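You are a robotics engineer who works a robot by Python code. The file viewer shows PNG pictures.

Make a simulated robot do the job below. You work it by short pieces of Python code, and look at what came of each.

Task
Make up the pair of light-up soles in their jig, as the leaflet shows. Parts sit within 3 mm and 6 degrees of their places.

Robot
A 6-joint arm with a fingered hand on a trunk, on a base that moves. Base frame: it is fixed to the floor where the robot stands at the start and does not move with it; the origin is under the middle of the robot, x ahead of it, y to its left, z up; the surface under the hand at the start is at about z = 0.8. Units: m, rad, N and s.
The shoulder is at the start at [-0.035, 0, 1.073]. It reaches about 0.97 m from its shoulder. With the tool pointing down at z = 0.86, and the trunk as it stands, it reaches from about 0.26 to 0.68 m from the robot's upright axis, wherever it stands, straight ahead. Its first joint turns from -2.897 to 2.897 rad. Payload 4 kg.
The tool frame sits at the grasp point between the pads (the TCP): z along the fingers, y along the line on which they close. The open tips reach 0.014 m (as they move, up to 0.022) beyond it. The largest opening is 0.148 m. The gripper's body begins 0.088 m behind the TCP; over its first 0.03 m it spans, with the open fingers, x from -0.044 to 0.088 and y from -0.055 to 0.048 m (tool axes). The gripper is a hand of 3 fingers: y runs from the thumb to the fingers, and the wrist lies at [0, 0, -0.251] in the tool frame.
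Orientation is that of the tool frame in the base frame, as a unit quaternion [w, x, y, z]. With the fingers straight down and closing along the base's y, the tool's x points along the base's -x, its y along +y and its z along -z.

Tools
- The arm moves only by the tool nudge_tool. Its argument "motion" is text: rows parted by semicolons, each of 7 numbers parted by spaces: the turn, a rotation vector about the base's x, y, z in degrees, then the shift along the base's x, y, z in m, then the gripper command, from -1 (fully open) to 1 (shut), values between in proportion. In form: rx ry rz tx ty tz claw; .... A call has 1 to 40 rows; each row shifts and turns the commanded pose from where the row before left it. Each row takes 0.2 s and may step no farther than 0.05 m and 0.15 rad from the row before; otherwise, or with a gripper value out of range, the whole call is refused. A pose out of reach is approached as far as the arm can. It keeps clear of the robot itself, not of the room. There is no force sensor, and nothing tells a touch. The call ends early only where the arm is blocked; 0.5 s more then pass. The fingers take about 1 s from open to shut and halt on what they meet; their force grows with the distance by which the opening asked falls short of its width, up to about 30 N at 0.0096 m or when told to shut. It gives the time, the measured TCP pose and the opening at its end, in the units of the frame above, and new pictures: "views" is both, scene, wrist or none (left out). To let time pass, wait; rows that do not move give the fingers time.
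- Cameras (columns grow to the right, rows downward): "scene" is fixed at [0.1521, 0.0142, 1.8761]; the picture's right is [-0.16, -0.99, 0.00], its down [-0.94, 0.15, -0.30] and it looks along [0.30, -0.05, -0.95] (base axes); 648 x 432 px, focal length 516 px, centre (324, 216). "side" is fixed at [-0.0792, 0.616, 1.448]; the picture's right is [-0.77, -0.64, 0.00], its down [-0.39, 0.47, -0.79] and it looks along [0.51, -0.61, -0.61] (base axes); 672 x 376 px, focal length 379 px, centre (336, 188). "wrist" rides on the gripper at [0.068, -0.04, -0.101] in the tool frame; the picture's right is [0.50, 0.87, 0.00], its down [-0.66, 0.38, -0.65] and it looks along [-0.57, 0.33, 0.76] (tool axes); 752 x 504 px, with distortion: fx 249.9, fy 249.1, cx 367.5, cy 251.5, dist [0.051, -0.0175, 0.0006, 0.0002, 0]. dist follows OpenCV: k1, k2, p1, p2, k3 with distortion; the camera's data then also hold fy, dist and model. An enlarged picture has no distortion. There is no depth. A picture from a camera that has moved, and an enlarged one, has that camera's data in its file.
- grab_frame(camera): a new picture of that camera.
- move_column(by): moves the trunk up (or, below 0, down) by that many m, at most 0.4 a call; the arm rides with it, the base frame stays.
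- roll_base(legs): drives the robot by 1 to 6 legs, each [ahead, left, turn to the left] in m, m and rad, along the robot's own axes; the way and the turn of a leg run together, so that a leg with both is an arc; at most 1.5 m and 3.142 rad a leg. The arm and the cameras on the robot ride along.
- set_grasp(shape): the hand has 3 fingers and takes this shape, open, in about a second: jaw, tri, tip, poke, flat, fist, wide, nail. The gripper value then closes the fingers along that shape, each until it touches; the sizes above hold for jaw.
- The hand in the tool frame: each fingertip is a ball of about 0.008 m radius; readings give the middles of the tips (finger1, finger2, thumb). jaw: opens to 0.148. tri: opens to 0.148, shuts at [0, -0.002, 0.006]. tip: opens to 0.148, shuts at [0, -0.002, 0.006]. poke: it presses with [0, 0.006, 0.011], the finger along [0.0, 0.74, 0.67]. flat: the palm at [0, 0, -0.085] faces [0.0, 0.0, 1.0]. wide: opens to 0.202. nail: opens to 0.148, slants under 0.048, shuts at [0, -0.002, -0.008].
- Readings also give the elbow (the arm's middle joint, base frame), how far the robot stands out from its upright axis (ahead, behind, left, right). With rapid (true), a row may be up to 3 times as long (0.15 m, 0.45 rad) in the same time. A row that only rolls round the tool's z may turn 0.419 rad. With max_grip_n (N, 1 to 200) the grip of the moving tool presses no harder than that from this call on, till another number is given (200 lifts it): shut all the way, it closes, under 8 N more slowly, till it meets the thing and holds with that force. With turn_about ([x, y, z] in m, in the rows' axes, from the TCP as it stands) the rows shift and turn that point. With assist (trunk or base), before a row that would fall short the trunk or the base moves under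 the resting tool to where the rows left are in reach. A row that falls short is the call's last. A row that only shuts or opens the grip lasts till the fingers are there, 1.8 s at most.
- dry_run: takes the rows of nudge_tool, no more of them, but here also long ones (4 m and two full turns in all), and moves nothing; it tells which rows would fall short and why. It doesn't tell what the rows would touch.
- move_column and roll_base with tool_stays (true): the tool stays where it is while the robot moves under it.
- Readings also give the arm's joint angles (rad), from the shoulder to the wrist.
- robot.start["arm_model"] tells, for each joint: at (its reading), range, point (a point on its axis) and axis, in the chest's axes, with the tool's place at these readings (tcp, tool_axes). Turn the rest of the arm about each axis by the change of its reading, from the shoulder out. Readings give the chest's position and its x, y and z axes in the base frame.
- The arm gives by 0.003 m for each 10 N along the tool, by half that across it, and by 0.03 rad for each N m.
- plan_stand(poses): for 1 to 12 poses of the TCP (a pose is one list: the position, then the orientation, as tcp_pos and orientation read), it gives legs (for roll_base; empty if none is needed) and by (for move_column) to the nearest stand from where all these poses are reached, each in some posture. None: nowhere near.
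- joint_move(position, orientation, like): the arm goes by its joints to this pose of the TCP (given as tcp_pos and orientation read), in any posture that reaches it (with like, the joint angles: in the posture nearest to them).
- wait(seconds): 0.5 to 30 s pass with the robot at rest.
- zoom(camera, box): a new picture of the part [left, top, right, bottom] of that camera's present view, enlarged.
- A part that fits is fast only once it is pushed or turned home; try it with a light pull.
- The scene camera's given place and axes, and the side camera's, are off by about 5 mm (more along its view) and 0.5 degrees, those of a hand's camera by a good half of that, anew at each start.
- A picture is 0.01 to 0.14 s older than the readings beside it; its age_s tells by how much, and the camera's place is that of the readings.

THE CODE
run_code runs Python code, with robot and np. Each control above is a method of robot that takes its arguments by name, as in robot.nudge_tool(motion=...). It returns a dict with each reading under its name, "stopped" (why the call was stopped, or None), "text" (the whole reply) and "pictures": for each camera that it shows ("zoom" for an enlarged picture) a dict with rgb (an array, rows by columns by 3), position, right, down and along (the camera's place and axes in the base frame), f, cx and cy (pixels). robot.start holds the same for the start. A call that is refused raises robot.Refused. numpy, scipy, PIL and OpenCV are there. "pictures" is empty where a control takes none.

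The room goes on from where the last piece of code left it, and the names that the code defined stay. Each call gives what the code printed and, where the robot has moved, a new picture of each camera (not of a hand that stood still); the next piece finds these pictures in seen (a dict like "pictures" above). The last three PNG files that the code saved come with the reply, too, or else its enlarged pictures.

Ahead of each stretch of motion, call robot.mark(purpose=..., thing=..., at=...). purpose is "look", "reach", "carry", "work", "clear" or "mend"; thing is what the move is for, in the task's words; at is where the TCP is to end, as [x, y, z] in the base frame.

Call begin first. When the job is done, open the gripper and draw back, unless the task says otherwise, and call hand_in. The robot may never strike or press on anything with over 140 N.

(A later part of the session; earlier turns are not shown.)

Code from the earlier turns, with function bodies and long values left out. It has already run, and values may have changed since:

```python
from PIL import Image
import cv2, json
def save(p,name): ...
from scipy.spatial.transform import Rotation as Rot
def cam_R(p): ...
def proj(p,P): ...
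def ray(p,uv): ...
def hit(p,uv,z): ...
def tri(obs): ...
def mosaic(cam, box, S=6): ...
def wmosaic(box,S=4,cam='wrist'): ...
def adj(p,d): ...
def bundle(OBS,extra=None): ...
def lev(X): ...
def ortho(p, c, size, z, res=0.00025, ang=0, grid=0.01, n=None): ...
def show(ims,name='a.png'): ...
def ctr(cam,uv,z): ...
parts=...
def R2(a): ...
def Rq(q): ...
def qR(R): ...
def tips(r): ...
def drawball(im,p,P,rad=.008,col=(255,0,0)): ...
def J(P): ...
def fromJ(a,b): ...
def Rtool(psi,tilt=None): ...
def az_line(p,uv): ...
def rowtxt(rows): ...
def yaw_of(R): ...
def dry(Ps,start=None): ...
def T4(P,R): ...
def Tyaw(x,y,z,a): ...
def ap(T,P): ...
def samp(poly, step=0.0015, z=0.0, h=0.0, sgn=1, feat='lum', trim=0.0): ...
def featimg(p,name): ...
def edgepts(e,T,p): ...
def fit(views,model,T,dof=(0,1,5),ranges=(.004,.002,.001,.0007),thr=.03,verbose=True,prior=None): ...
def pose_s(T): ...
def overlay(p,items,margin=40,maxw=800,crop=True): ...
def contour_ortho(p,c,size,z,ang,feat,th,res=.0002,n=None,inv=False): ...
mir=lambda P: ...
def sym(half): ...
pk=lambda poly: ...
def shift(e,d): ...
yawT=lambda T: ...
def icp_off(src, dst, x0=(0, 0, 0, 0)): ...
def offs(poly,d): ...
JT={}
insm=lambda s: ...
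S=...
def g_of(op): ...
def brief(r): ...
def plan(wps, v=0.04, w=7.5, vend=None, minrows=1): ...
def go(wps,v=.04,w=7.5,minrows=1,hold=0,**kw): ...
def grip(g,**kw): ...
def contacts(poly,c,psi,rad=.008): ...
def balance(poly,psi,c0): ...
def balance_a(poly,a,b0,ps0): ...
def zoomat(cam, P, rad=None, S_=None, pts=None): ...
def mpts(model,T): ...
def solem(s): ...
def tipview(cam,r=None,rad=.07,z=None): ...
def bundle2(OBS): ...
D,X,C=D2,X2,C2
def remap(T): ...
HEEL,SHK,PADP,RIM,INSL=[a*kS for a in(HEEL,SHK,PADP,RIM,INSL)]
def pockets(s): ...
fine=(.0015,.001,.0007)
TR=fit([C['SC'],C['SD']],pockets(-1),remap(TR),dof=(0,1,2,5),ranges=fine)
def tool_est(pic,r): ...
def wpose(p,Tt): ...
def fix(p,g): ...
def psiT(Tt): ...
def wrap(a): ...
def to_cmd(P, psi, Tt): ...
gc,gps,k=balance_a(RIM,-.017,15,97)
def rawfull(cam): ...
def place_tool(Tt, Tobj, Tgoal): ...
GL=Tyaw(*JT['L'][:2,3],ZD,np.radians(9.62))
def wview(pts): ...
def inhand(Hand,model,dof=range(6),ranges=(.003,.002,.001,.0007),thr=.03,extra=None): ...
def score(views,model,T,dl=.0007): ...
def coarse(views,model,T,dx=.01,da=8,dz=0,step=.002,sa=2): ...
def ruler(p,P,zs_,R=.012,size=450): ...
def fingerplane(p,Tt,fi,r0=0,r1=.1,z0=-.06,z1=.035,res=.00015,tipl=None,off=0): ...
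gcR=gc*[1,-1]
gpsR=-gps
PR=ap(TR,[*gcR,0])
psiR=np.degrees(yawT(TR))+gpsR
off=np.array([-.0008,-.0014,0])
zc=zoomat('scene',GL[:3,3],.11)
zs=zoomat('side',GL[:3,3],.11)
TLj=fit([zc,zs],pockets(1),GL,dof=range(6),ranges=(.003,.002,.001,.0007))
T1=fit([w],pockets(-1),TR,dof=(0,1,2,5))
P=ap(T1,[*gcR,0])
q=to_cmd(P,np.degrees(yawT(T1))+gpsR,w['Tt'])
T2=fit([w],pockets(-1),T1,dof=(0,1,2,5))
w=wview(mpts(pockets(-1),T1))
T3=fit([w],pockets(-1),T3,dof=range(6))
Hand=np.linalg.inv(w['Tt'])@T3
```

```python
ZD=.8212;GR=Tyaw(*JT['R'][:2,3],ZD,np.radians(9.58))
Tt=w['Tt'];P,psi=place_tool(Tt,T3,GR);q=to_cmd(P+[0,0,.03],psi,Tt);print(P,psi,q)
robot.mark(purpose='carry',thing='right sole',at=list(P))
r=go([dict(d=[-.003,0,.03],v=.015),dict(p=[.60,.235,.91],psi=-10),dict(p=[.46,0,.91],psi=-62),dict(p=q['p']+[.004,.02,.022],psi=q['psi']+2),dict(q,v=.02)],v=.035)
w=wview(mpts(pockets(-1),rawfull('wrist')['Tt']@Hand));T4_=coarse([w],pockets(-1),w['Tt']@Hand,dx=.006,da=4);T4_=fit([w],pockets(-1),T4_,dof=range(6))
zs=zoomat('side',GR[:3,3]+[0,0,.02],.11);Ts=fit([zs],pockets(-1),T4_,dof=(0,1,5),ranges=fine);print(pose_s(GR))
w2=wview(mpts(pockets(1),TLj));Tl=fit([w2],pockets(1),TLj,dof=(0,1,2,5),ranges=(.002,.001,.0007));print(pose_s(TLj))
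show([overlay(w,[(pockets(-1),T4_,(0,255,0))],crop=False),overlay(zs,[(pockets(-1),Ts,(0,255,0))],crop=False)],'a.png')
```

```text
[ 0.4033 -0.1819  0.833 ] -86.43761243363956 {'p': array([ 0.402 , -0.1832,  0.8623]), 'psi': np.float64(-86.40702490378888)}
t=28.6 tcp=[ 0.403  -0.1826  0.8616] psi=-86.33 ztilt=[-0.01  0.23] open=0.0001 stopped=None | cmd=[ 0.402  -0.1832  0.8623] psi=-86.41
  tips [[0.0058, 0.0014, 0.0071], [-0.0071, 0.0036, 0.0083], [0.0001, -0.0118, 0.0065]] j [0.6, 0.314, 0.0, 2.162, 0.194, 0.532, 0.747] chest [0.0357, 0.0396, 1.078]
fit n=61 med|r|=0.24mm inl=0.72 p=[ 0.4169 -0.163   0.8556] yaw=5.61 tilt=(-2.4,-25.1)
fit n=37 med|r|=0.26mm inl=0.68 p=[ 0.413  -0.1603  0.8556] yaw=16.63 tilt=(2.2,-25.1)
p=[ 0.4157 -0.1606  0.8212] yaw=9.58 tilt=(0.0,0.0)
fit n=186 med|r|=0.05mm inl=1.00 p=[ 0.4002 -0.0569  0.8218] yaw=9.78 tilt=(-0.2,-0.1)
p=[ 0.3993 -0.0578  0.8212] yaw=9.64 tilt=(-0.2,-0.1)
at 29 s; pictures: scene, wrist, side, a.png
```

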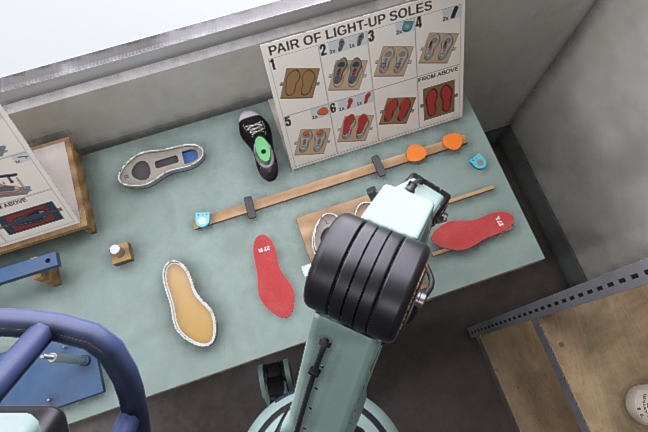

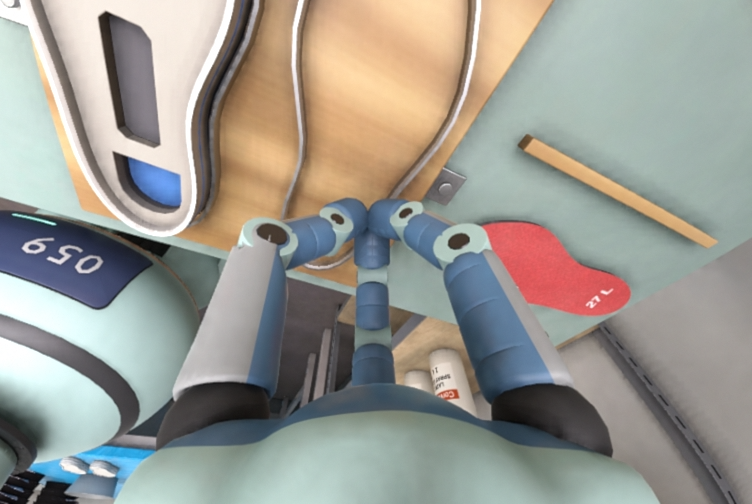

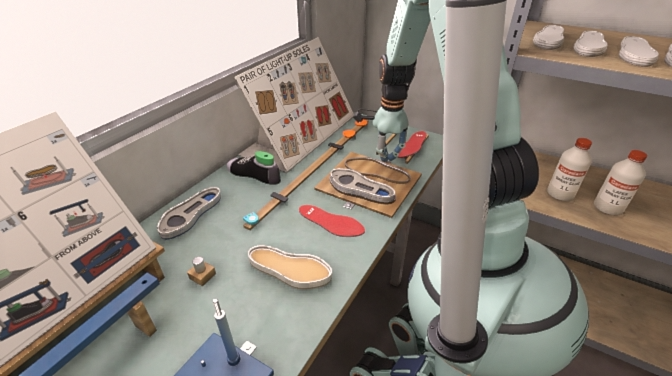

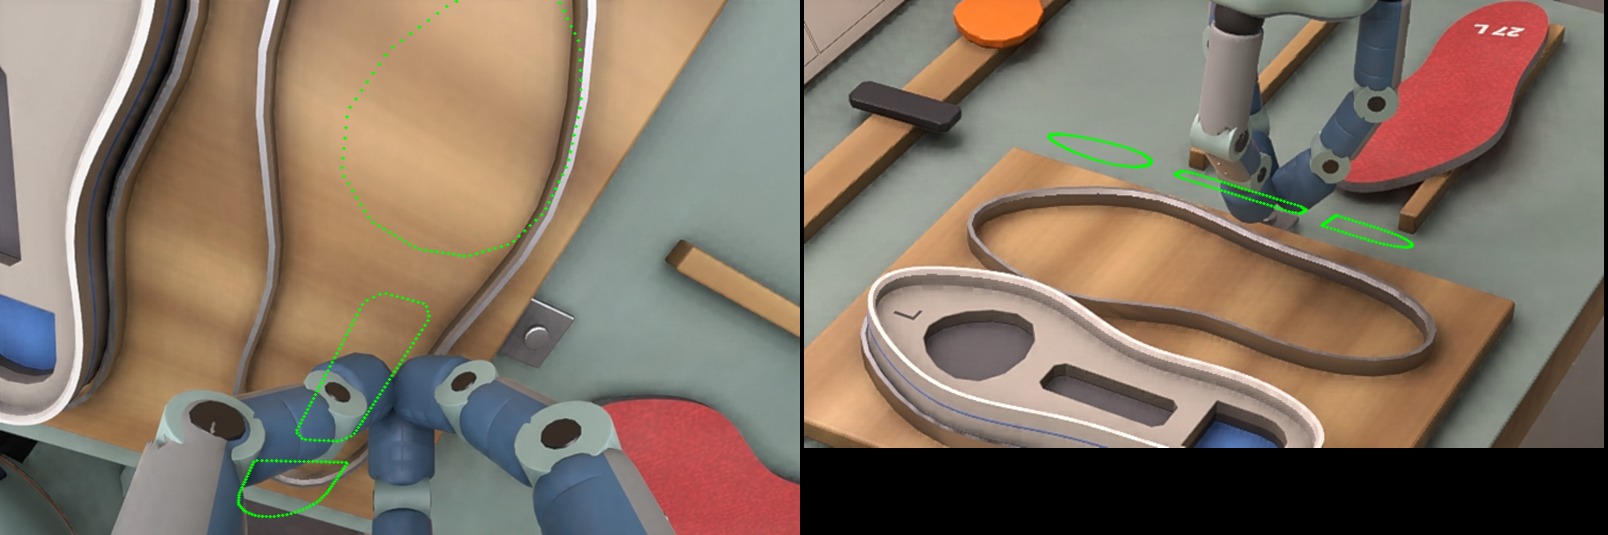

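```python
zc=zoomat('scene',TR[:3,3]+[-.01,-.01,0],.11);zs=zoomat('side',TR[:3,3]+[-.01,-.01,0],.11)
T0=TR.copy();T0[:2,3]+=[-.012,-.012]
T0=coarse([zc,zs],pockets(-1),T0,dx=.014,da=6);TR=fit([zc,zs],pockets(-1),T0,dof=range(6),ranges=(.003,.002,.001,.0007))
e=samp(RIM,step=.0005);x_,y_=RIM.T;cr=x_*np.roll(y_,-1)-np.roll(x_,-1)*y_;print('centroid',((RIM+np.roll(RIM,-1,0))*cr[:,None]).sum(0)/(3*cr.sum()))
for a in(.005,0,-.005):
    c,ps,k=balance_a(mir(RIM),a,-15,-96);print(c*1000,ps,k[:,0]*1000,k[:,1])
show([overlay(zc,[(pockets(-1),TR,(0,255,0))],crop=False),zs['rgb']],'a.png')
```

```text
fit n=526 med|r|=0.13mm inl=0.99 p=[0.6792 0.2967 0.811 ] yaw=98.89 tilt=(0.1,0.1)
centroid [ 0.0061 -0.0004]
[  5.    -14.146] -94.65321930671426 [54.1786 54.1786 54.1786] [-40.4744  60.5299  26.8947]
[  0.     -15.0058] -95.68689547931224 [53.5274 53.5274 53.5274] [-43.9112  62.2011  26.1014]
[ -5.     -15.6235] -96.46425509665089 [52.6274 52.6274 52.6274] [-50.0431  59.8919  25.0698]
at 29 s; pictures: a.png
```

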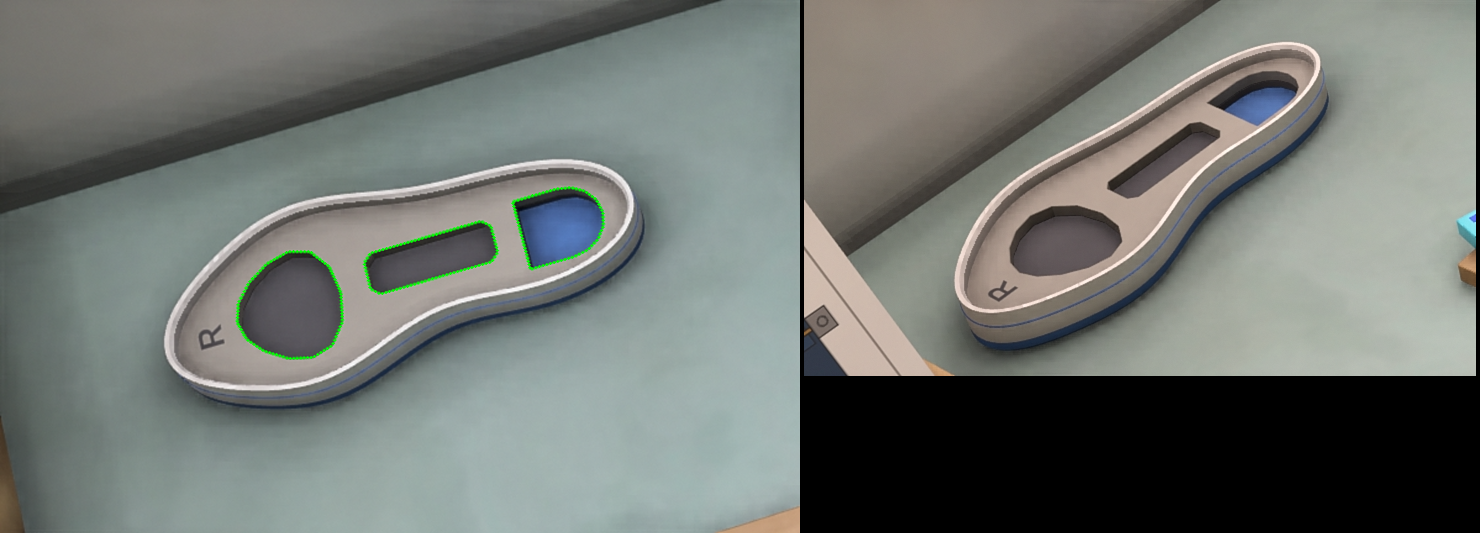

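```python
gcR,gpsR,k=balance_a(mir(RIM),0,-15,-96)
P=ap(TR,[*gcR,0]);P[2]=TR[2,3]+.0105;psi=np.degrees(yawT(TR))+gpsR;print(P,psi)
robot.mark(purpose='mend',thing='right sole',at=list(P))
off=np.array([-.001,-.0006,-.0004])
r=go([dict(p=[.44,-.09,.91],psi=-68,g=g_of(.06)),dict(p=[.62,.225,.92],psi=-8,g=g_of(.116)),dict(p=P+off+[-.004,-.004,.055],psi=psi,v=.03),dict(p=P+off+[0,0,.03],v=.018)])
w=wview(mpts(pockets(-1),TR));T1=fit([w],pockets(-1),TR,dof=(0,1,2,5))
assert np.linalg.norm(T1[:3,3]-TR[:3,3])<.004
P=ap(T1,[*gcR,0]);P[2]=TR[2,3]+.0105;q=to_cmd(P,np.degrees(yawT(T1))+gpsR,w['Tt'])
r=go([q],v=.012)
w=wview(mpts(pockets(-1),T1));T2=fit([w],pockets(-1),T1,dof=(0,1,2,5))
```

```text
[0.694  0.299  0.8215] 3.2063013722564904
t=32.8 tcp=[0.6937 0.3    0.8496] psi=3.08 ztilt=[-0.    0.16] open=0.1156 stopped=None | cmd=[0.693  0.2984 0.8511] psi=3.21
  tips [[0.0574, 0.0335, 0.0062], [-0.0568, 0.0335, 0.006], [0.0005, -0.0652, 0.007]] j [-0.398, 0.937, 0.0, 0.909, -0.07, 1.138, 0.372] chest [0.0356, 0.0397, 1.078]
fit n=260 med|r|=0.08mm inl=1.00 p=[0.6784 0.2976 0.8114] yaw=98.97 tilt=(0.1,0.1)
t=33.9 tcp=[0.694  0.2992 0.8211] psi=3.65 ztilt=[0.24 0.09] open=0.1156 stopped=None | cmd=[0.6929 0.2988 0.8227] psi=3.43
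  tips [[0.0574, 0.0335, 0.0062], [-0.0568, 0.0335, 0.006], [0.0005, -0.0652, 0.007]] j [-0.396, 0.977, 0.0, 0.915, -0.072, 1.093, 0.363] chest [0.0356, 0.0396, 1.078]
fit n=263 med|r|=0.08mm inl=1.00 p=[0.6792 0.2976 0.8108] yaw=99.00 tilt=(0.1,0.1)
at 34 s; pictures: scene, wrist, side, 269_zoom.png, 272_zoom.png
```

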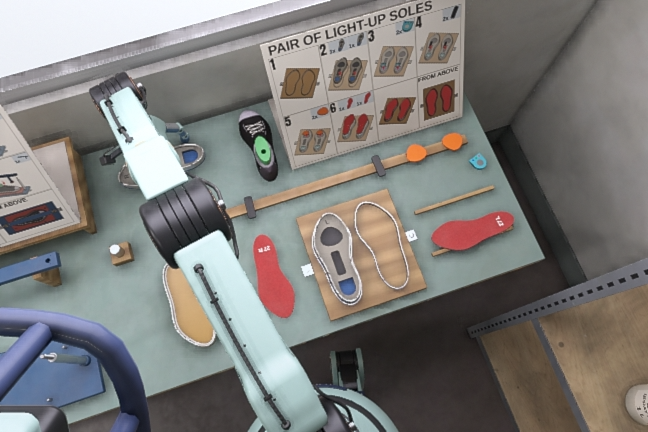

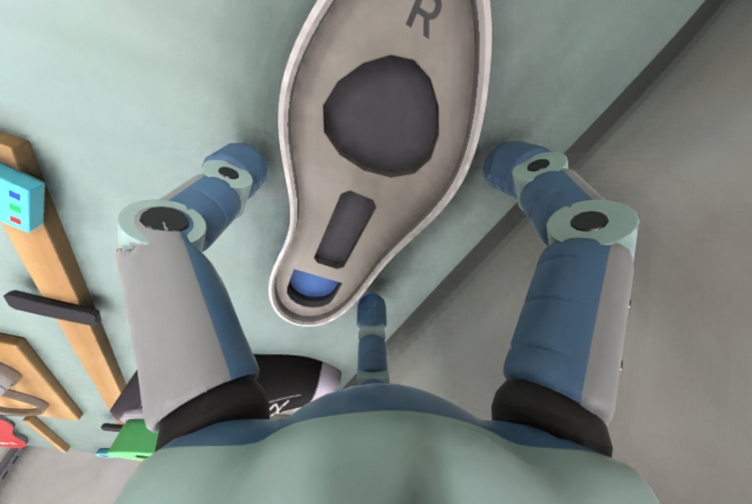

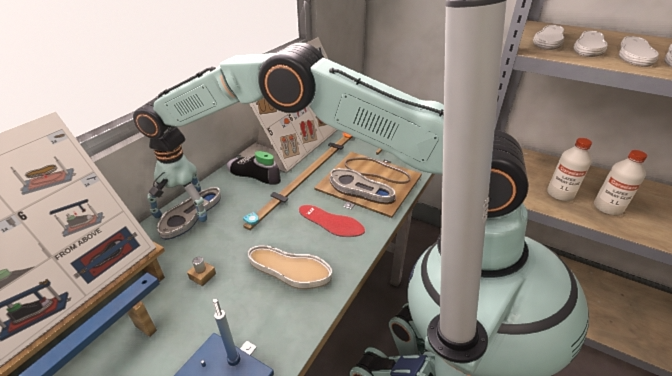

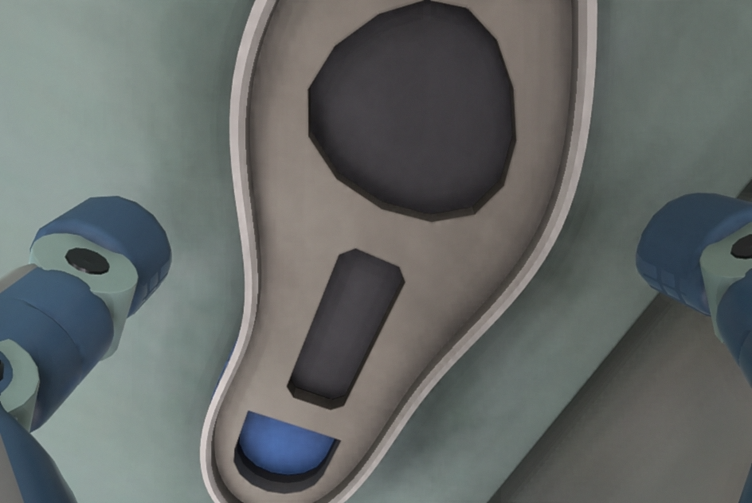

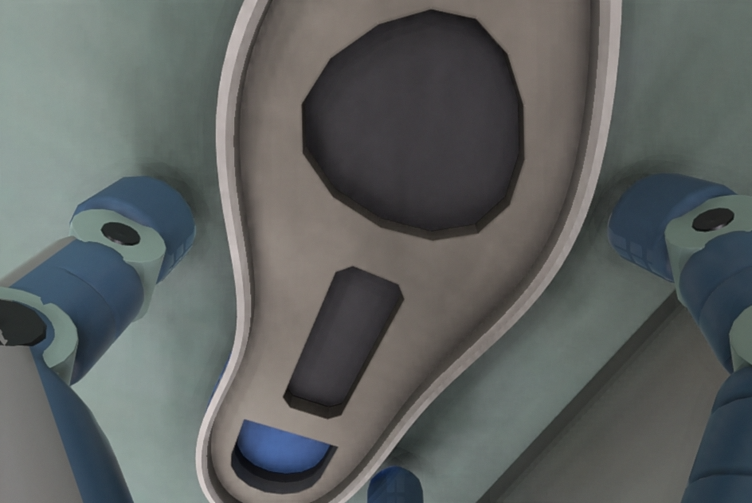

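```python
r=grip(g_of(.079),max_grip_n=18)
def held(model,Hand,dx=.004,da=4,thr=.03,pad=.01):
    T0=rawfull('wrist')['Tt']@Hand;pts=mpts(model,T0);c=pts.mean(0);pts=c+(pts-c)*(1+pad/np.abs(pts-c).max())
    w=wview(pts);T=coarse([w],model,T0,dx=dx,da=da) if dx else T0;T=fit([w],model,T,dof=range(6),ranges=(.003,.002,.001,.0007),thr=thr)
    H2=np.linalg.inv(w['Tt'])@T;d=np.linalg.inv(Hand)@H2;print('  moved in hand mm',np.round(d[:3,3]*1000,1),'deg',np.round(np.degrees(Rot.from_matrix(d[:3,:3]).as_rotvec()),1))
    return w,T,H2
w,T3,Hand=held(pockets(-1),np.linalg.inv(w['Tt'])@T2)
robot.mark(purpose='carry',thing='right sole',at=[.413,-.176,.832])
r=go([dict(d=[-.003,0,.03])],v=.01)
w,T3,Hand=held(pockets(-1),Hand)
Image.fromarray(zoomat('side',T3[:3,3],.11)['rgb']).save('a.png')
```

```text
t=35.6 tcp=[0.6941 0.2993 0.8212] psi=3.65 ztilt=[0.24 0.09] open=0.0768 stopped=None | cmd=[0.6929 0.2988 0.8227] psi=3.43
  tips [[0.0337, 0.0268, 0.0058], [-0.0278, 0.019, 0.0042], [0.0005, -0.0537, 0.0055]] j [-0.396, 0.976, 0.0, 0.915, -0.072, 1.093, 0.363] chest [0.0357, 0.0397, 1.078]
fit n=263 med|r|=0.06mm inl=1.00 p=[0.6771 0.2918 0.8119] yaw=93.01 tilt=(0.2,-0.3)
  moved in hand mm [-5.5  3.1  1. ] deg [ 0.  -0.4 -6. ]
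t=37.1 tcp=[0.6907 0.2992 0.8511] psi=3.65 ztilt=[0.32 0.17] open=0.0802 stopped=None | cmd=[0.6899 0.2988 0.8527] psi=3.43
  tips [[0.0382, 0.0241, 0.0066], [-0.0344, 0.0214, 0.0059], [0.0005, -0.0537, 0.0055]] j [-0.401, 0.922, 0.0, 0.935, -0.072, 1.126, 0.367] chest [0.0357, 0.0396, 1.078]
fit n=263 med|r|=0.06mm inl=1.00 p=[0.6729 0.2937 0.8417] yaw=96.69 tilt=(0.9,-0.7)
  moved in hand mm [ 2.3 -0.3 -0.6] deg [ 0.7 -0.3  3.7]
at 37 s; pictures: scene, wrist, side, a.png
```

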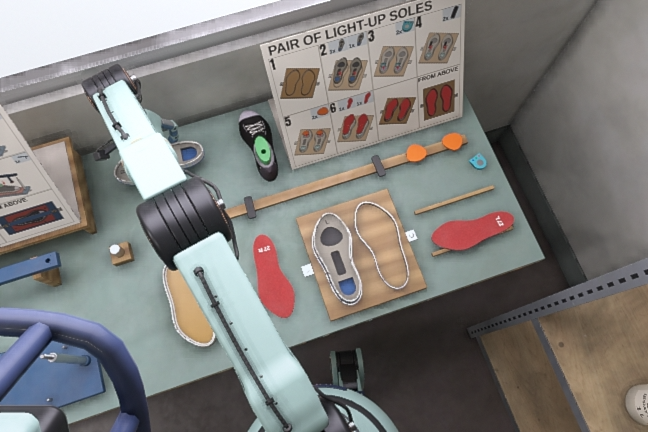

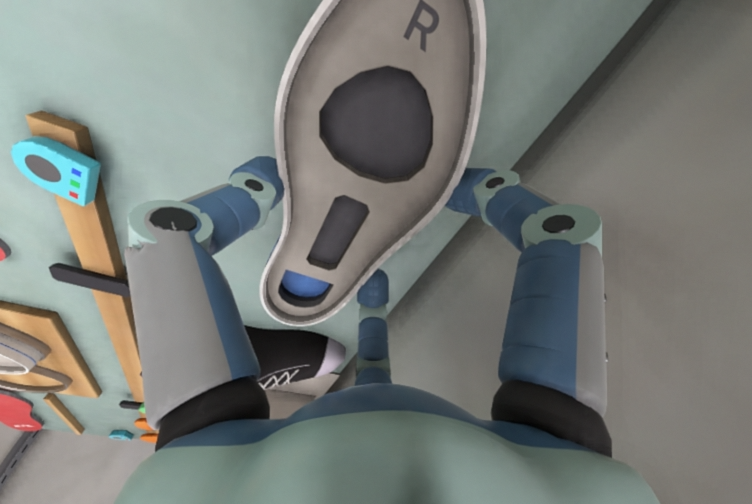

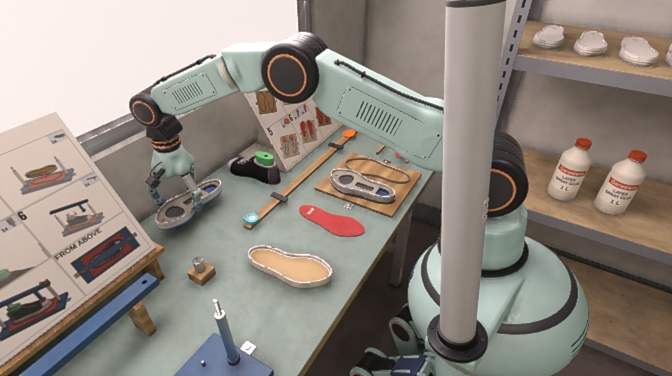

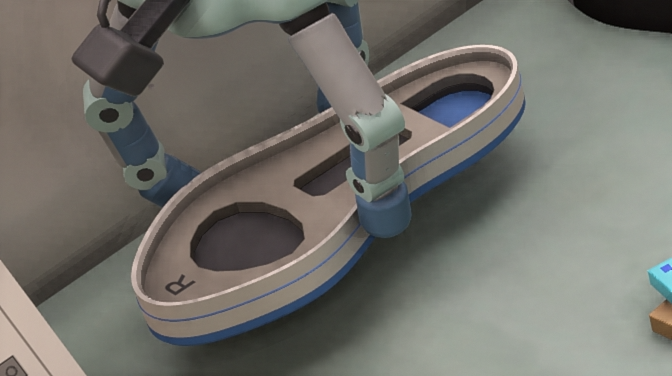

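```python
Tt=w['Tt'];P,psi=place_tool(Tt,T3,GR);q=to_cmd(P+[0,0,.028],psi,Tt);print(P,psi,q)
robot.mark(purpose='carry',thing='right sole',at=list(P))
r=go([dict(p=[.57,.26,.875],psi=-12),dict(p=[.45,.05,.882],psi=-52),dict(p=q['p']+[.002,.03,.018],psi=q['psi']+3),dict(q,v=.018)],v=.03,w=6)
w,T4_,Hand=held(pockets(-1),Hand,dx=.008,da=6)
zs=zoomat('side',GR[:3,3]+[0,0,.02],.11);Ts=fit([zs],pockets(-1),T4_,dof=(0,1,5),ranges=fine);print(pose_s(GR))
w2=wview(mpts(pockets(1),TLj));Tl=fit([w2],pockets(1),TLj,dof=(0,1,2,5),ranges=(.002,.001,.0007));print(pose_s(TLj))
show([overlay(w,[(pockets(-1),T4_,(0,255,0))],crop=False),overlay(zs,[(pockets(-1),Ts,(0,255,0))],crop=False)],'a.png')
```

```text
[ 0.4222 -0.1777  0.8313] -83.54451579855782 {'p': array([ 0.4218, -0.1781,  0.8602]), 'psi': np.float64(-83.68017372354514)}
t=42.0 tcp=[ 0.4222 -0.1765  0.8595] psi=-83.58 ztilt=[-0.01  0.11] open=0.0803 stopped=None | cmd=[ 0.4218 -0.1781  0.8602] psi=-83.68
  tips [[0.0376, 0.0238, 0.0056], [-0.0359, 0.0199, 0.0055], [0.0005, -0.0537, 0.0055]] j [0.562, 0.34, 0.0, 2.115, 0.175, 0.553, 0.754] chest [0.0358, 0.0395, 1.078]
fit n=263 med|r|=0.05mm inl=1.00 p=[ 0.4163 -0.1605  0.849 ] yaw=9.26 tilt=(-0.8,-1.0)
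  moved in hand mm [ 0.2 -0.  -0.2] deg [-0.4 -0.3 -0.3]
fit n=227 med|r|=0.11mm inl=0.89 p=[ 0.4149 -0.1604  0.849 ] yaw=9.82 tilt=(-0.8,-1.1)
p=[ 0.4157 -0.1606  0.8212] yaw=9.58 tilt=(0.0,0.0)
fit n=182 med|r|=0.06mm inl=0.99 p=[ 0.3999 -0.0572  0.8208] yaw=9.60 tilt=(-0.2,-0.1)
p=[ 0.3993 -0.0578  0.8212] yaw=9.64 tilt=(-0.2,-0.1)
at 42 s; pictures: scene, wrist, side, a.png
```

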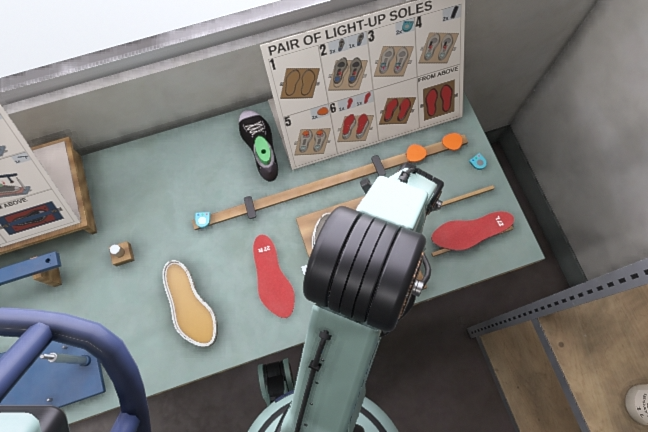

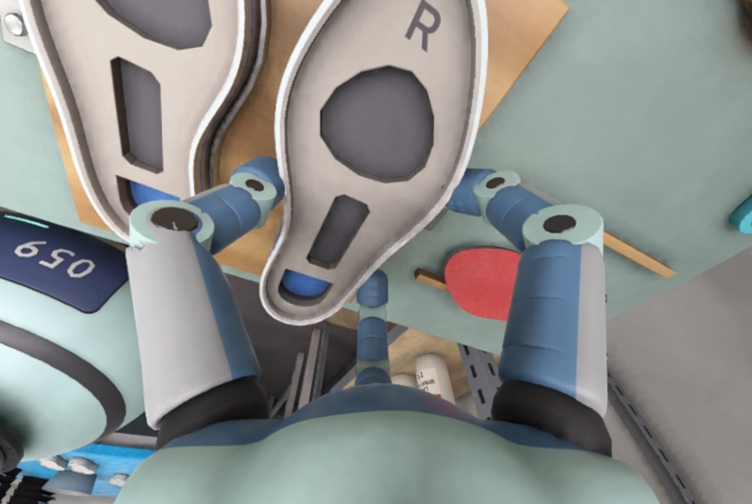

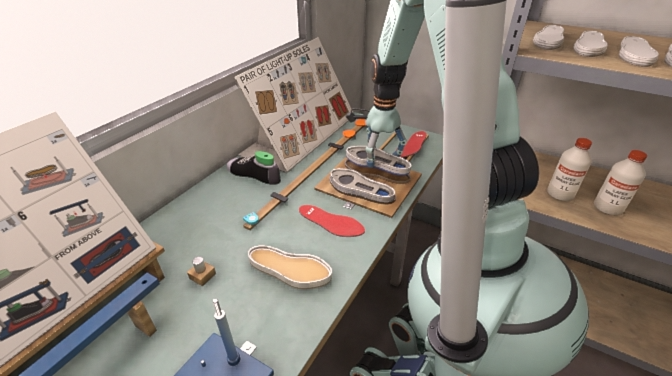

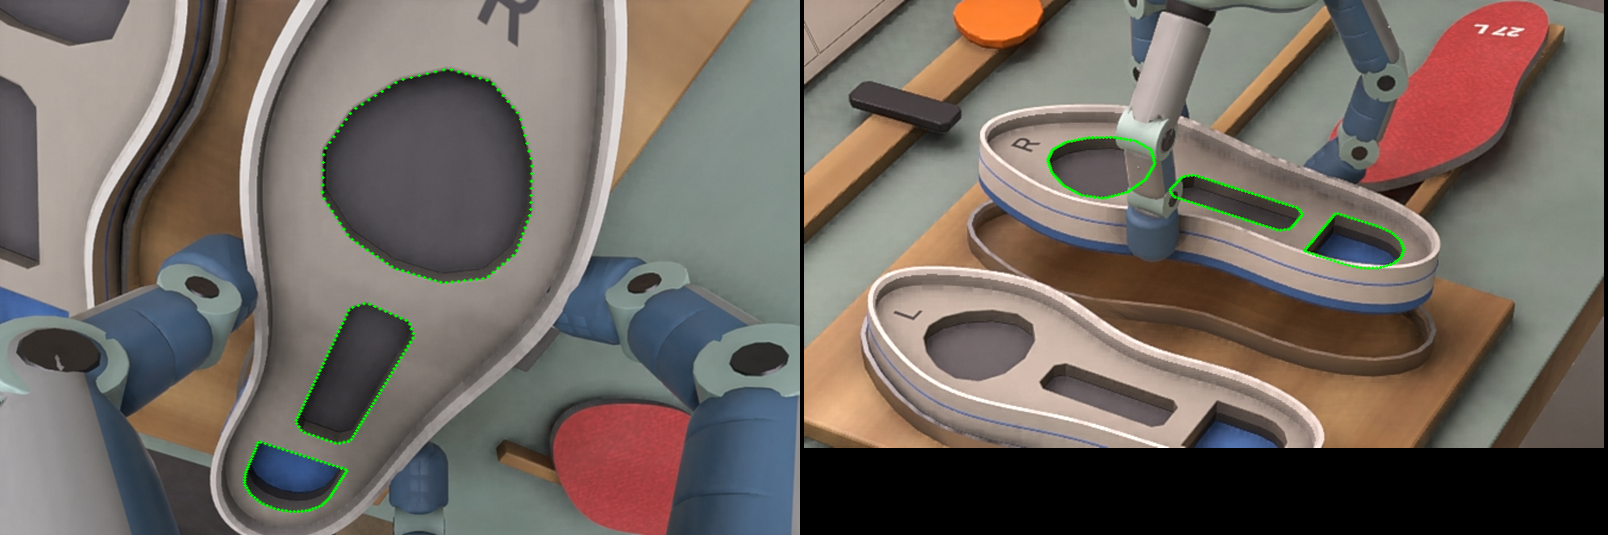

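```python
r=go([dict(d=[-.0002,0,-.0265],psi=S['psi']+.2)],v=.007,hold=1)
w,T5,Hand=held(pockets(-1),Hand,dx=0)
assert T5[2,3]<.8255 and np.linalg.norm(T5[:2,3]-GR[:2,3])<.0025
robot.mark(purpose='clear',thing='right sole',at=list(S['p']+[0,0,.06]))
r=go([dict(d=[0,0,.001],g=g_of(.108))],hold=2)
r=go([dict(d=[0,0,.04],v=.025),dict(p=[.44,-.13,.90],psi=-75)])
w=wview(mpts(pockets(-1),GR));TRj=fit([w,zoomat('side',GR[:3,3],.11)],pockets(-1),GR,dof=range(6),ranges=(.003,.002,.001,.0007));print(pose_s(GR))
```

```text
t=43.6 tcp=[ 0.4228 -0.1755  0.8337] psi=-83.46 ztilt=[-0.01  0.11] open=0.0803 stopped=None | cmd=[ 0.4216 -0.1781  0.8337] psi=-83.48
  tips [[0.0376, 0.0238, 0.0056], [-0.0359, 0.0199, 0.0055], [0.0005, -0.0537, 0.0055]] j [0.555, 0.398, 0.0, 2.122, 0.194, 0.487, 0.738] chest [0.0356, 0.0397, 1.078]
fit n=263 med|r|=0.06mm inl=1.00 p=[ 0.4163 -0.1593  0.8231] yaw=9.35 tilt=(-0.8,-1.0)
  moved in hand mm [ 0.1 -0.  -0. ] deg [ 0. -0. -0.]
t=44.6 tcp=[ 0.4218 -0.178   0.8332] psi=-83.46 ztilt=[-0.01  0.11] open=0.1053 stopped=None | cmd=[ 0.4216 -0.1781  0.8347] psi=-83.48
  tips [[0.054, 0.0306, 0.0066], [-0.0525, 0.0313, 0.0055], [0.0005, -0.0663, 0.0061]] j [0.555, 0.396, 0.0, 2.122, 0.192, 0.489, 0.738] chest [0.0356, 0.0396, 1.078]
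t=46.3 tcp=[ 0.4402 -0.1292  0.8999] psi=-74.94 ztilt=[-0.07 -0.36] open=0.1077 stopped=None | cmd=[ 0.44 -0.13  0.9 ] psi=-75.00
  tips [[0.054, 0.0306, 0.0066], [-0.0525, 0.0313, 0.0055], [-0.0007, -0.0634, 0.0059]] j [0.44, 0.23, 0.0, 2.124, 0.117, 0.634, 0.78] chest [0.0357, 0.0396, 1.078]
fit n=503 med|r|=0.12mm inl=0.91 p=[ 0.4154 -0.1607  0.821 ] yaw=9.04 tilt=(0.4,-0.1)
p=[ 0.4157 -0.1606  0.8212] yaw=9.58 tilt=(0.0,0.0)
at 46 s; pictures: scene, wrist, side, 297_zoom.png, 301_zoom.png, 303_zoom.png
```

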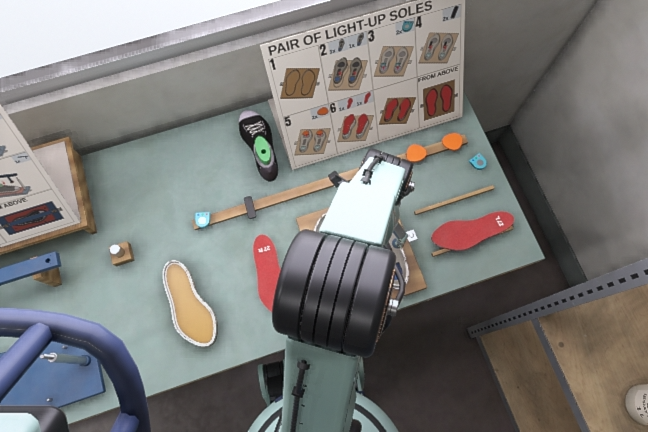

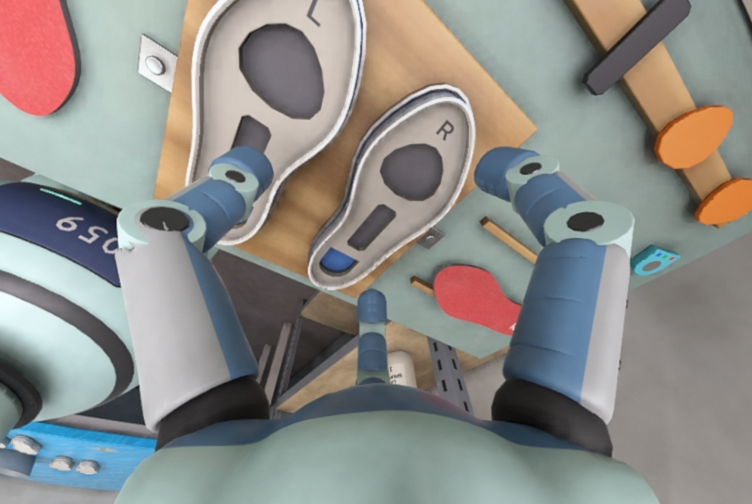

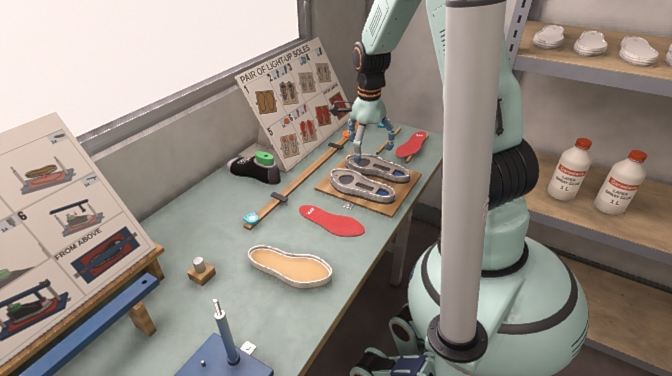

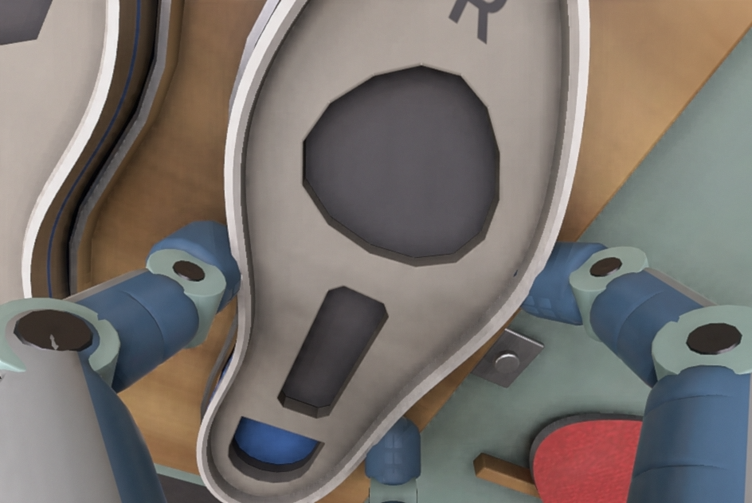

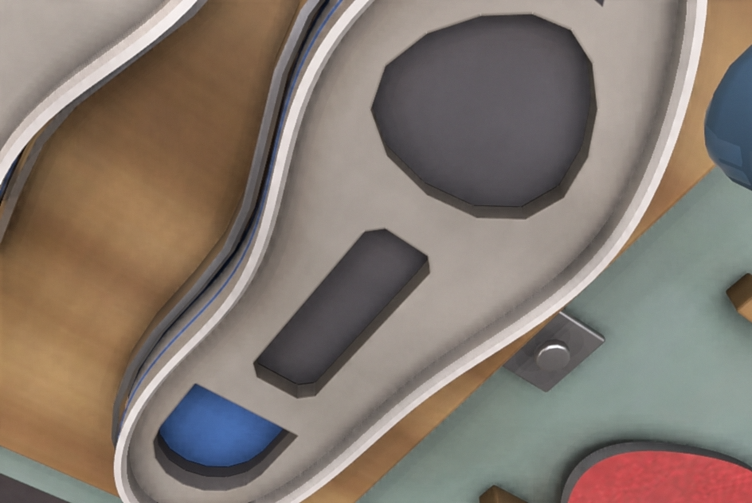

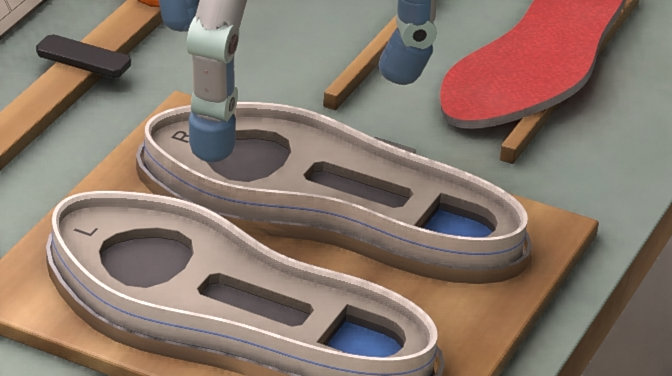

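```python
MOD=offs(HEEL,0)  # placeholder, set below
def inset(poly,d):
    poly=np.asarray(poly)
    if np.sum(poly[:,0]*np.roll(poly[:,1],-1)-poly[:,1]*np.roll(poly[:,0],-1))<0: poly=poly[::-1]
    out=[]
    for a,b,c in zip(np.roll(poly,1,0),poly,np.roll(poly,-1,0)):
        n=[np.array([t[1],-t[0]])/np.linalg.norm(t) for t in(b-a,c-b)];out.append(b-d*(n[0]+n[1])/(1+n[0]@n[1]))
    return np.array(out)
MOD,SHN,PAD=inset(HEEL,.0006),inset(SHK,.0006),inset(PADP,.0006)
sq=lambda x,y,h:np.array([[x-h,y-h],[x+h,y-h],[x+h,y+h],[x-h,y+h]])
circ=lambda x,y,r:np.c_[x+r*np.cos(np.linspace(0,2*np.pi,25)[:-1]),y+r*np.sin(np.linspace(0,2*np.pi,25)[:-1])]
modm=[samp(MOD,h=.009,feat='cyan'),samp(circ(-.002,0,.0081),feat='cyan',sgn=-1),samp(sq(.012,-.009,.002),step=.0013,feat='cyan',sgn=-1)]
shnm=[samp(SHN,h=.0045,feat='lum',sgn=-1)];padm=[samp(PAD,h=.0045,feat='orange')]
V0=[C['SC'],C['SD'],C['W0']]
rm=lambda k,a:remap(Tyaw(*parts[k],np.radians(a)))
PT={}
for k,a,m,V in(('m1',-6.5,modm,V0+[C['W1']]),('m2',29,modm,V0),('s1',6,shnm,V0),('s2',11,shnm,V0),('p1',13.7,padm,V0[:2]),('p2',190,padm,V0[:2])):
    print(k,end=' ');PT[k]=fit(V,m,rm(k,a),dof=(0,1,2,5),ranges=(.003,.002,.001,.0007),thr=.05)
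MM=dict(m=modm,s=shnm,p=padm)
Image.fromarray(np.vstack([np.hstack([cv2.resize(overlay(C[c],[(MM[k[0]],PT[k],(255,0,0))],margin=15,maxw=380),(380,380)) for k in PT]) for c in('SC','SD')]+[np.hstack([cv2.resize(overlay(C['W1'],[(modm,PT['m1'],(255,0,0))],margin=15,maxw=380),(380,380))]+[np.zeros((380,380,3),np.uint8)]*5)])).save('a.png')
robot.mark(purpose='reach',thing='light module',at=list(PT['m1'][:3,3]))
r=robot.set_grasp(shape='nail');print(r['text']);S['g']=-1;S['last']=r
```

```text
m1 fit n=448 med|r|=0.15mm inl=0.94 p=[0.5316 0.2181 0.8147] yaw=-6.92 tilt=(0.0,0.0)
m2 fit n=339 med|r|=0.17mm inl=0.95 p=[ 0.5734 -0.4163  0.8038] yaw=27.09 tilt=(0.0,0.0)
s1 fit n=239 med|r|=0.16mm inl=0.83 p=[0.5452 0.1129 0.8105] yaw=6.26 tilt=(0.0,0.0)
s2 fit n=243 med|r|=0.13mm inl=0.94 p=[ 0.5983 -0.1863  0.81  ] yaw=11.53 tilt=(0.0,0.0)
p1 fit n=188 med|r|=0.15mm inl=0.87 p=[ 0.6165 -0.2767  0.8099] yaw=12.96 tilt=(0.0,0.0)
p2 fit n=188 med|r|=0.14mm inl=0.89 p=[ 0.6301 -0.367   0.8098] yaw=-171.17 tilt=(0.0,0.0)
time: 47.2
tcp_pos: [0.4399, -0.1292, 0.9002]
orientation: [0.002, 0.991, 0.131, 0.0]
opening: 0.1435
shape: nail
fingertips: [[0.0708, 0.0416, 0.0064], [-0.0714, 0.0411, 0.0055], [0.0002, -0.0811, 0.0068]]
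joint angles: [0.442, 0.23, 0.0, 2.124, 0.119, 0.634, 0.777]
elbow: [0.2347, -0.0099, 1.407]
trunk travel left (down, up): [-0.225, 0.092]
robot x, y, heading: [0.1001, 0.0396, 0.0]
stands out: [0.431, 0.302, 0.345, 0.26]
chest position: [0.0357, 0.0396, 1.078]
chest axes: [[0.9857, 0.0, -0.1686], [0.0, 1.0, 0.0], [0.1686, 0.0, 0.9857]]
at 47 s; pictures: scene, wrist, side
```

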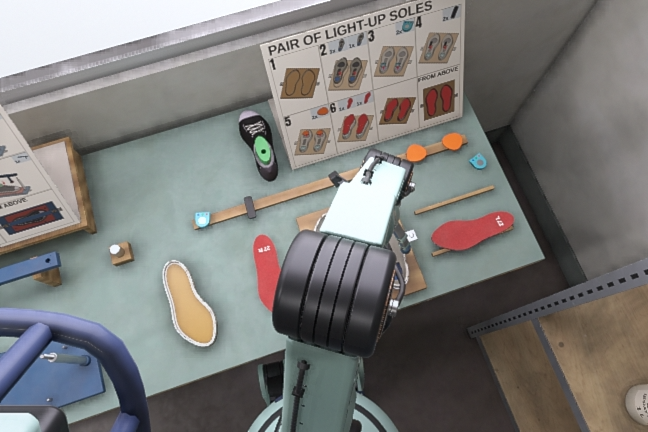

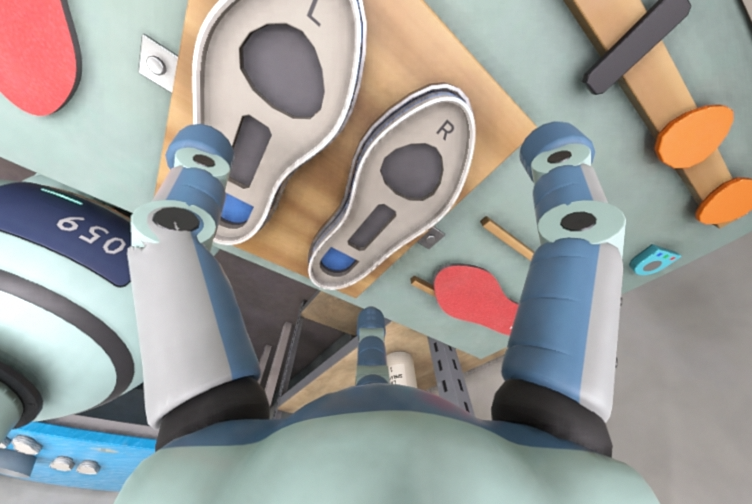

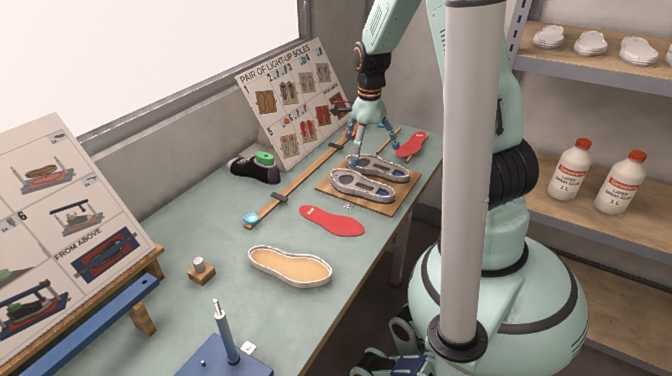

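View /workdir/runs/start0/a.png

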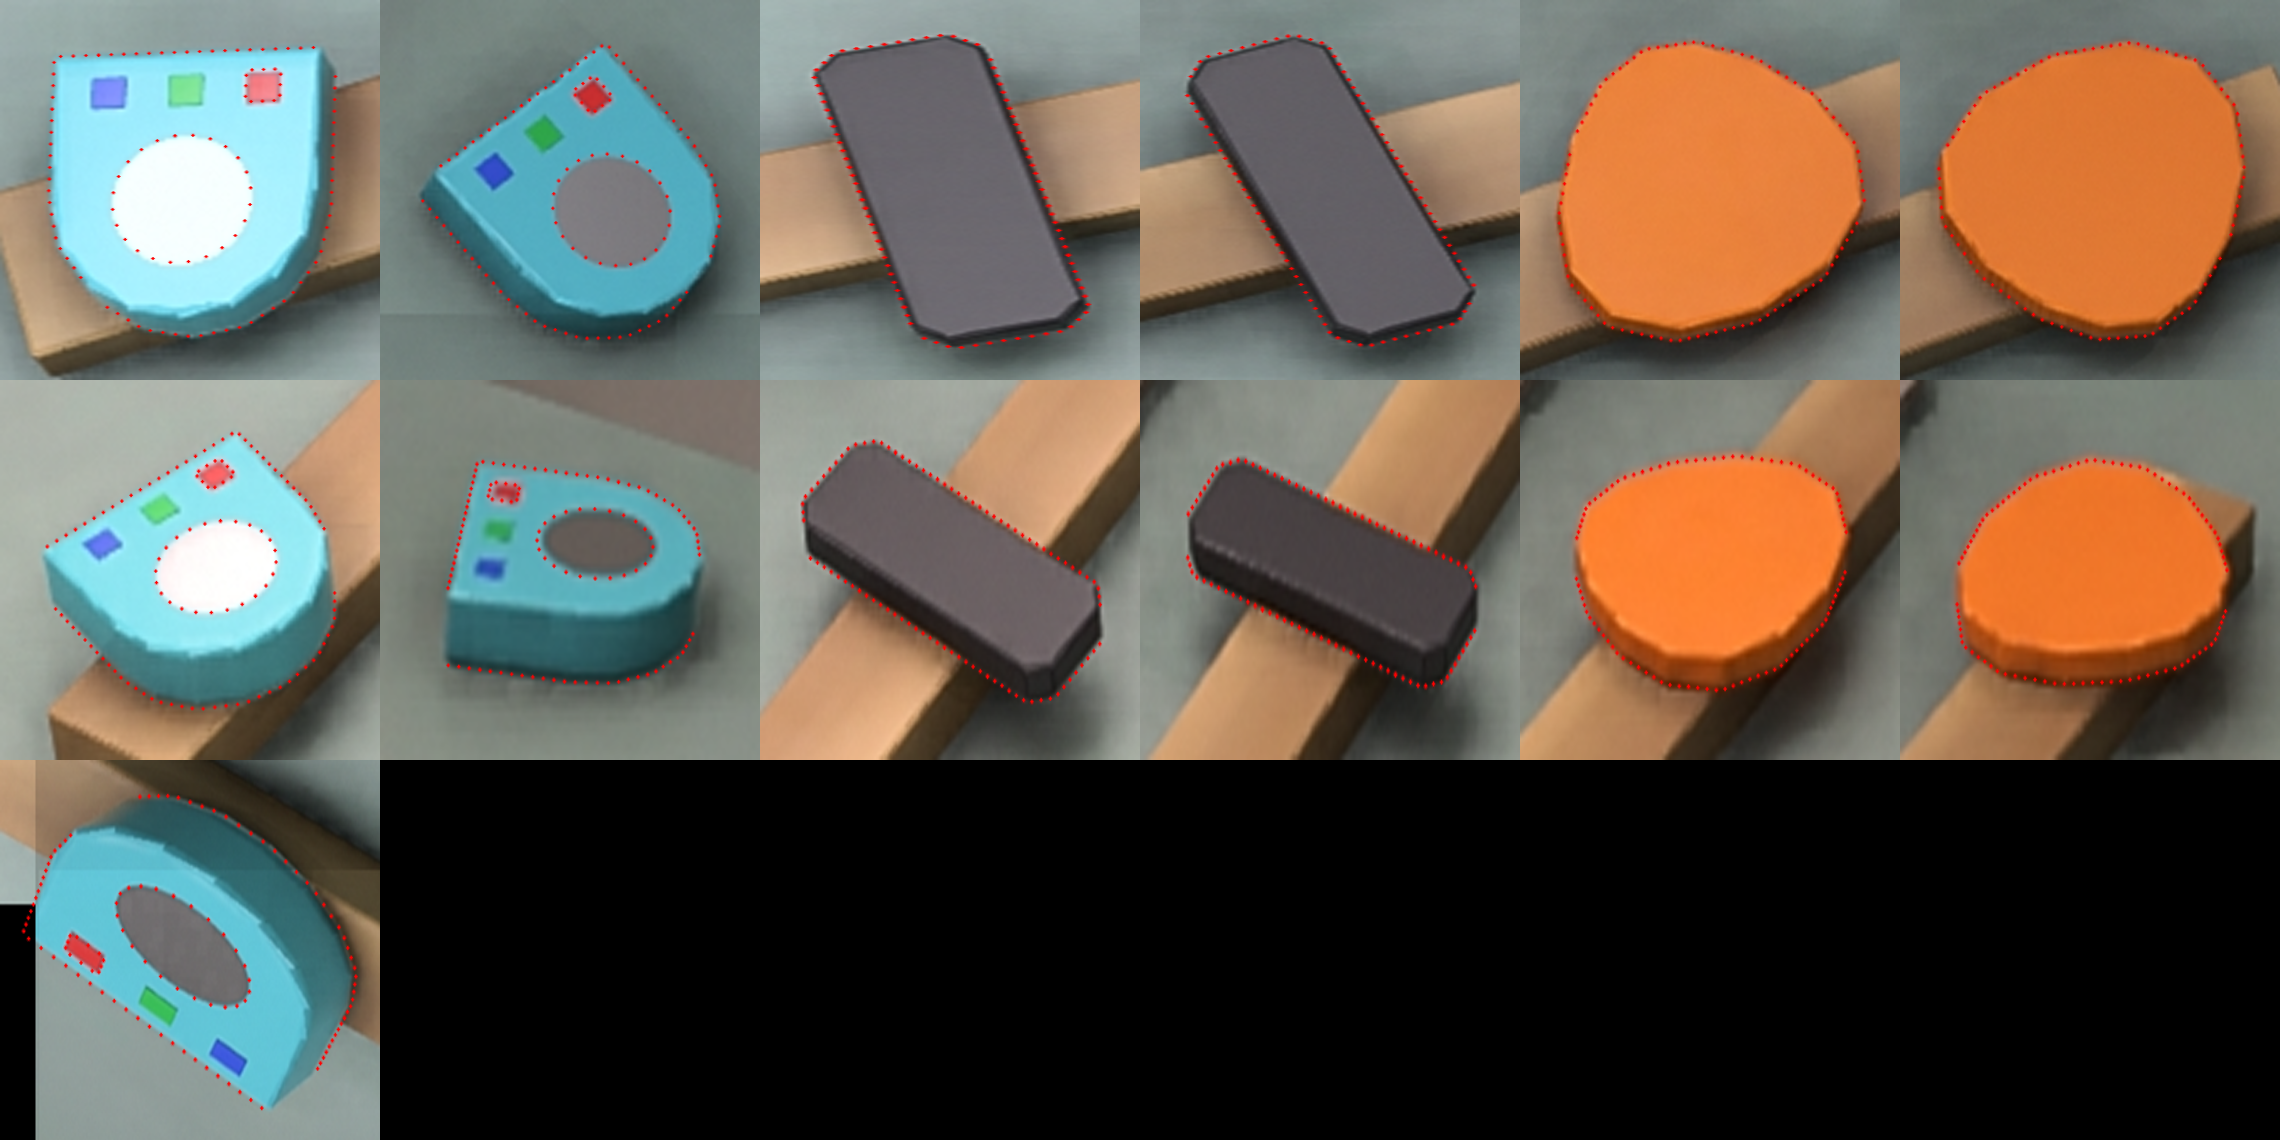

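```python
MOD,SHN,PAD=inset(HEEL,.0008),inset(SHK,.0008),inset(PADP,.0008)
modm=[samp(MOD,h=.0084,feat='cyan',step=.001),samp(circ(-.002,0,.008),feat='cyan',sgn=-1),samp(sq(.012,-.009,.002),step=.0013,feat='cyan',sgn=-1)]
shnm=[samp(SHN,h=.0045,feat='lum',sgn=-1,step=.001)];padm=[samp(PAD,h=.0045,feat='orange',step=.001)];MM=dict(m=modm,s=shnm,p=padm)
cm,k=balance(MOD,np.radians(-60),[0,0]);print(cm*1000,k)
P=ap(PT['m1'],[*cm,0]);psi=np.degrees(yawT(PT['m1']))-60
robot.mark(purpose='reach',thing='light module',at=list(P))
r=go([dict(p=[.50,.10,.895],g=g_of(.05)),dict(p=[P[0]-.001,P[1]-.001,.855],psi=psi,g=g_of(.043),v=.03)],hold=1)
w=wview(mpts(modm,PT['m1']));T1=fit([w],modm,PT['m1'],dof=(0,1,2,5),thr=.05);print(pose_s(PT['m1']))
zz=zoomat('side',np.array(r['tcp_pos']),.03)
show([fingerplane(zz,w['Tt'],1,0.0,.07,z0=-.06,z1=.025,tipl=r['fingertips'][1]),cv2.resize(tipview('side',z=zz),None,fx=1.5,fy=1.5),zoomat('wrist',np.array(r['tcp_pos']),.045)['rgb']],'b.png')
```

```text
[0.4364 0.    ] [[ 0.0239  1.0715]
 [ 0.0239 -2.9237]
 [ 0.0239  2.9237]]
t=50.3 tcp=[0.5337 0.2178 0.8541] psi=-67.27 ztilt=[-0.29 -0.29] open=0.0408 stopped=None | cmd=[0.531  0.2171 0.855 ] psi=-66.92
  tips [[0.0248, 0.0143, -0.0079], [-0.0247, 0.0137, -0.0097], [0.0003, -0.03, -0.0082]] j [-0.374, 0.485, 0.0, 1.82, -0.099, 0.686, 1.62] chest [0.0356, 0.0396, 1.078]
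fit n=146 med|r|=0.12mm inl=0.99 p=[0.532  0.2174 0.815 ] yaw=-6.79 tilt=(0.0,0.0)
p=[0.5316 0.2181 0.8147] yaw=-6.92 tilt=(0.0,0.0)
at 50 s; pictures: scene, wrist, side
```

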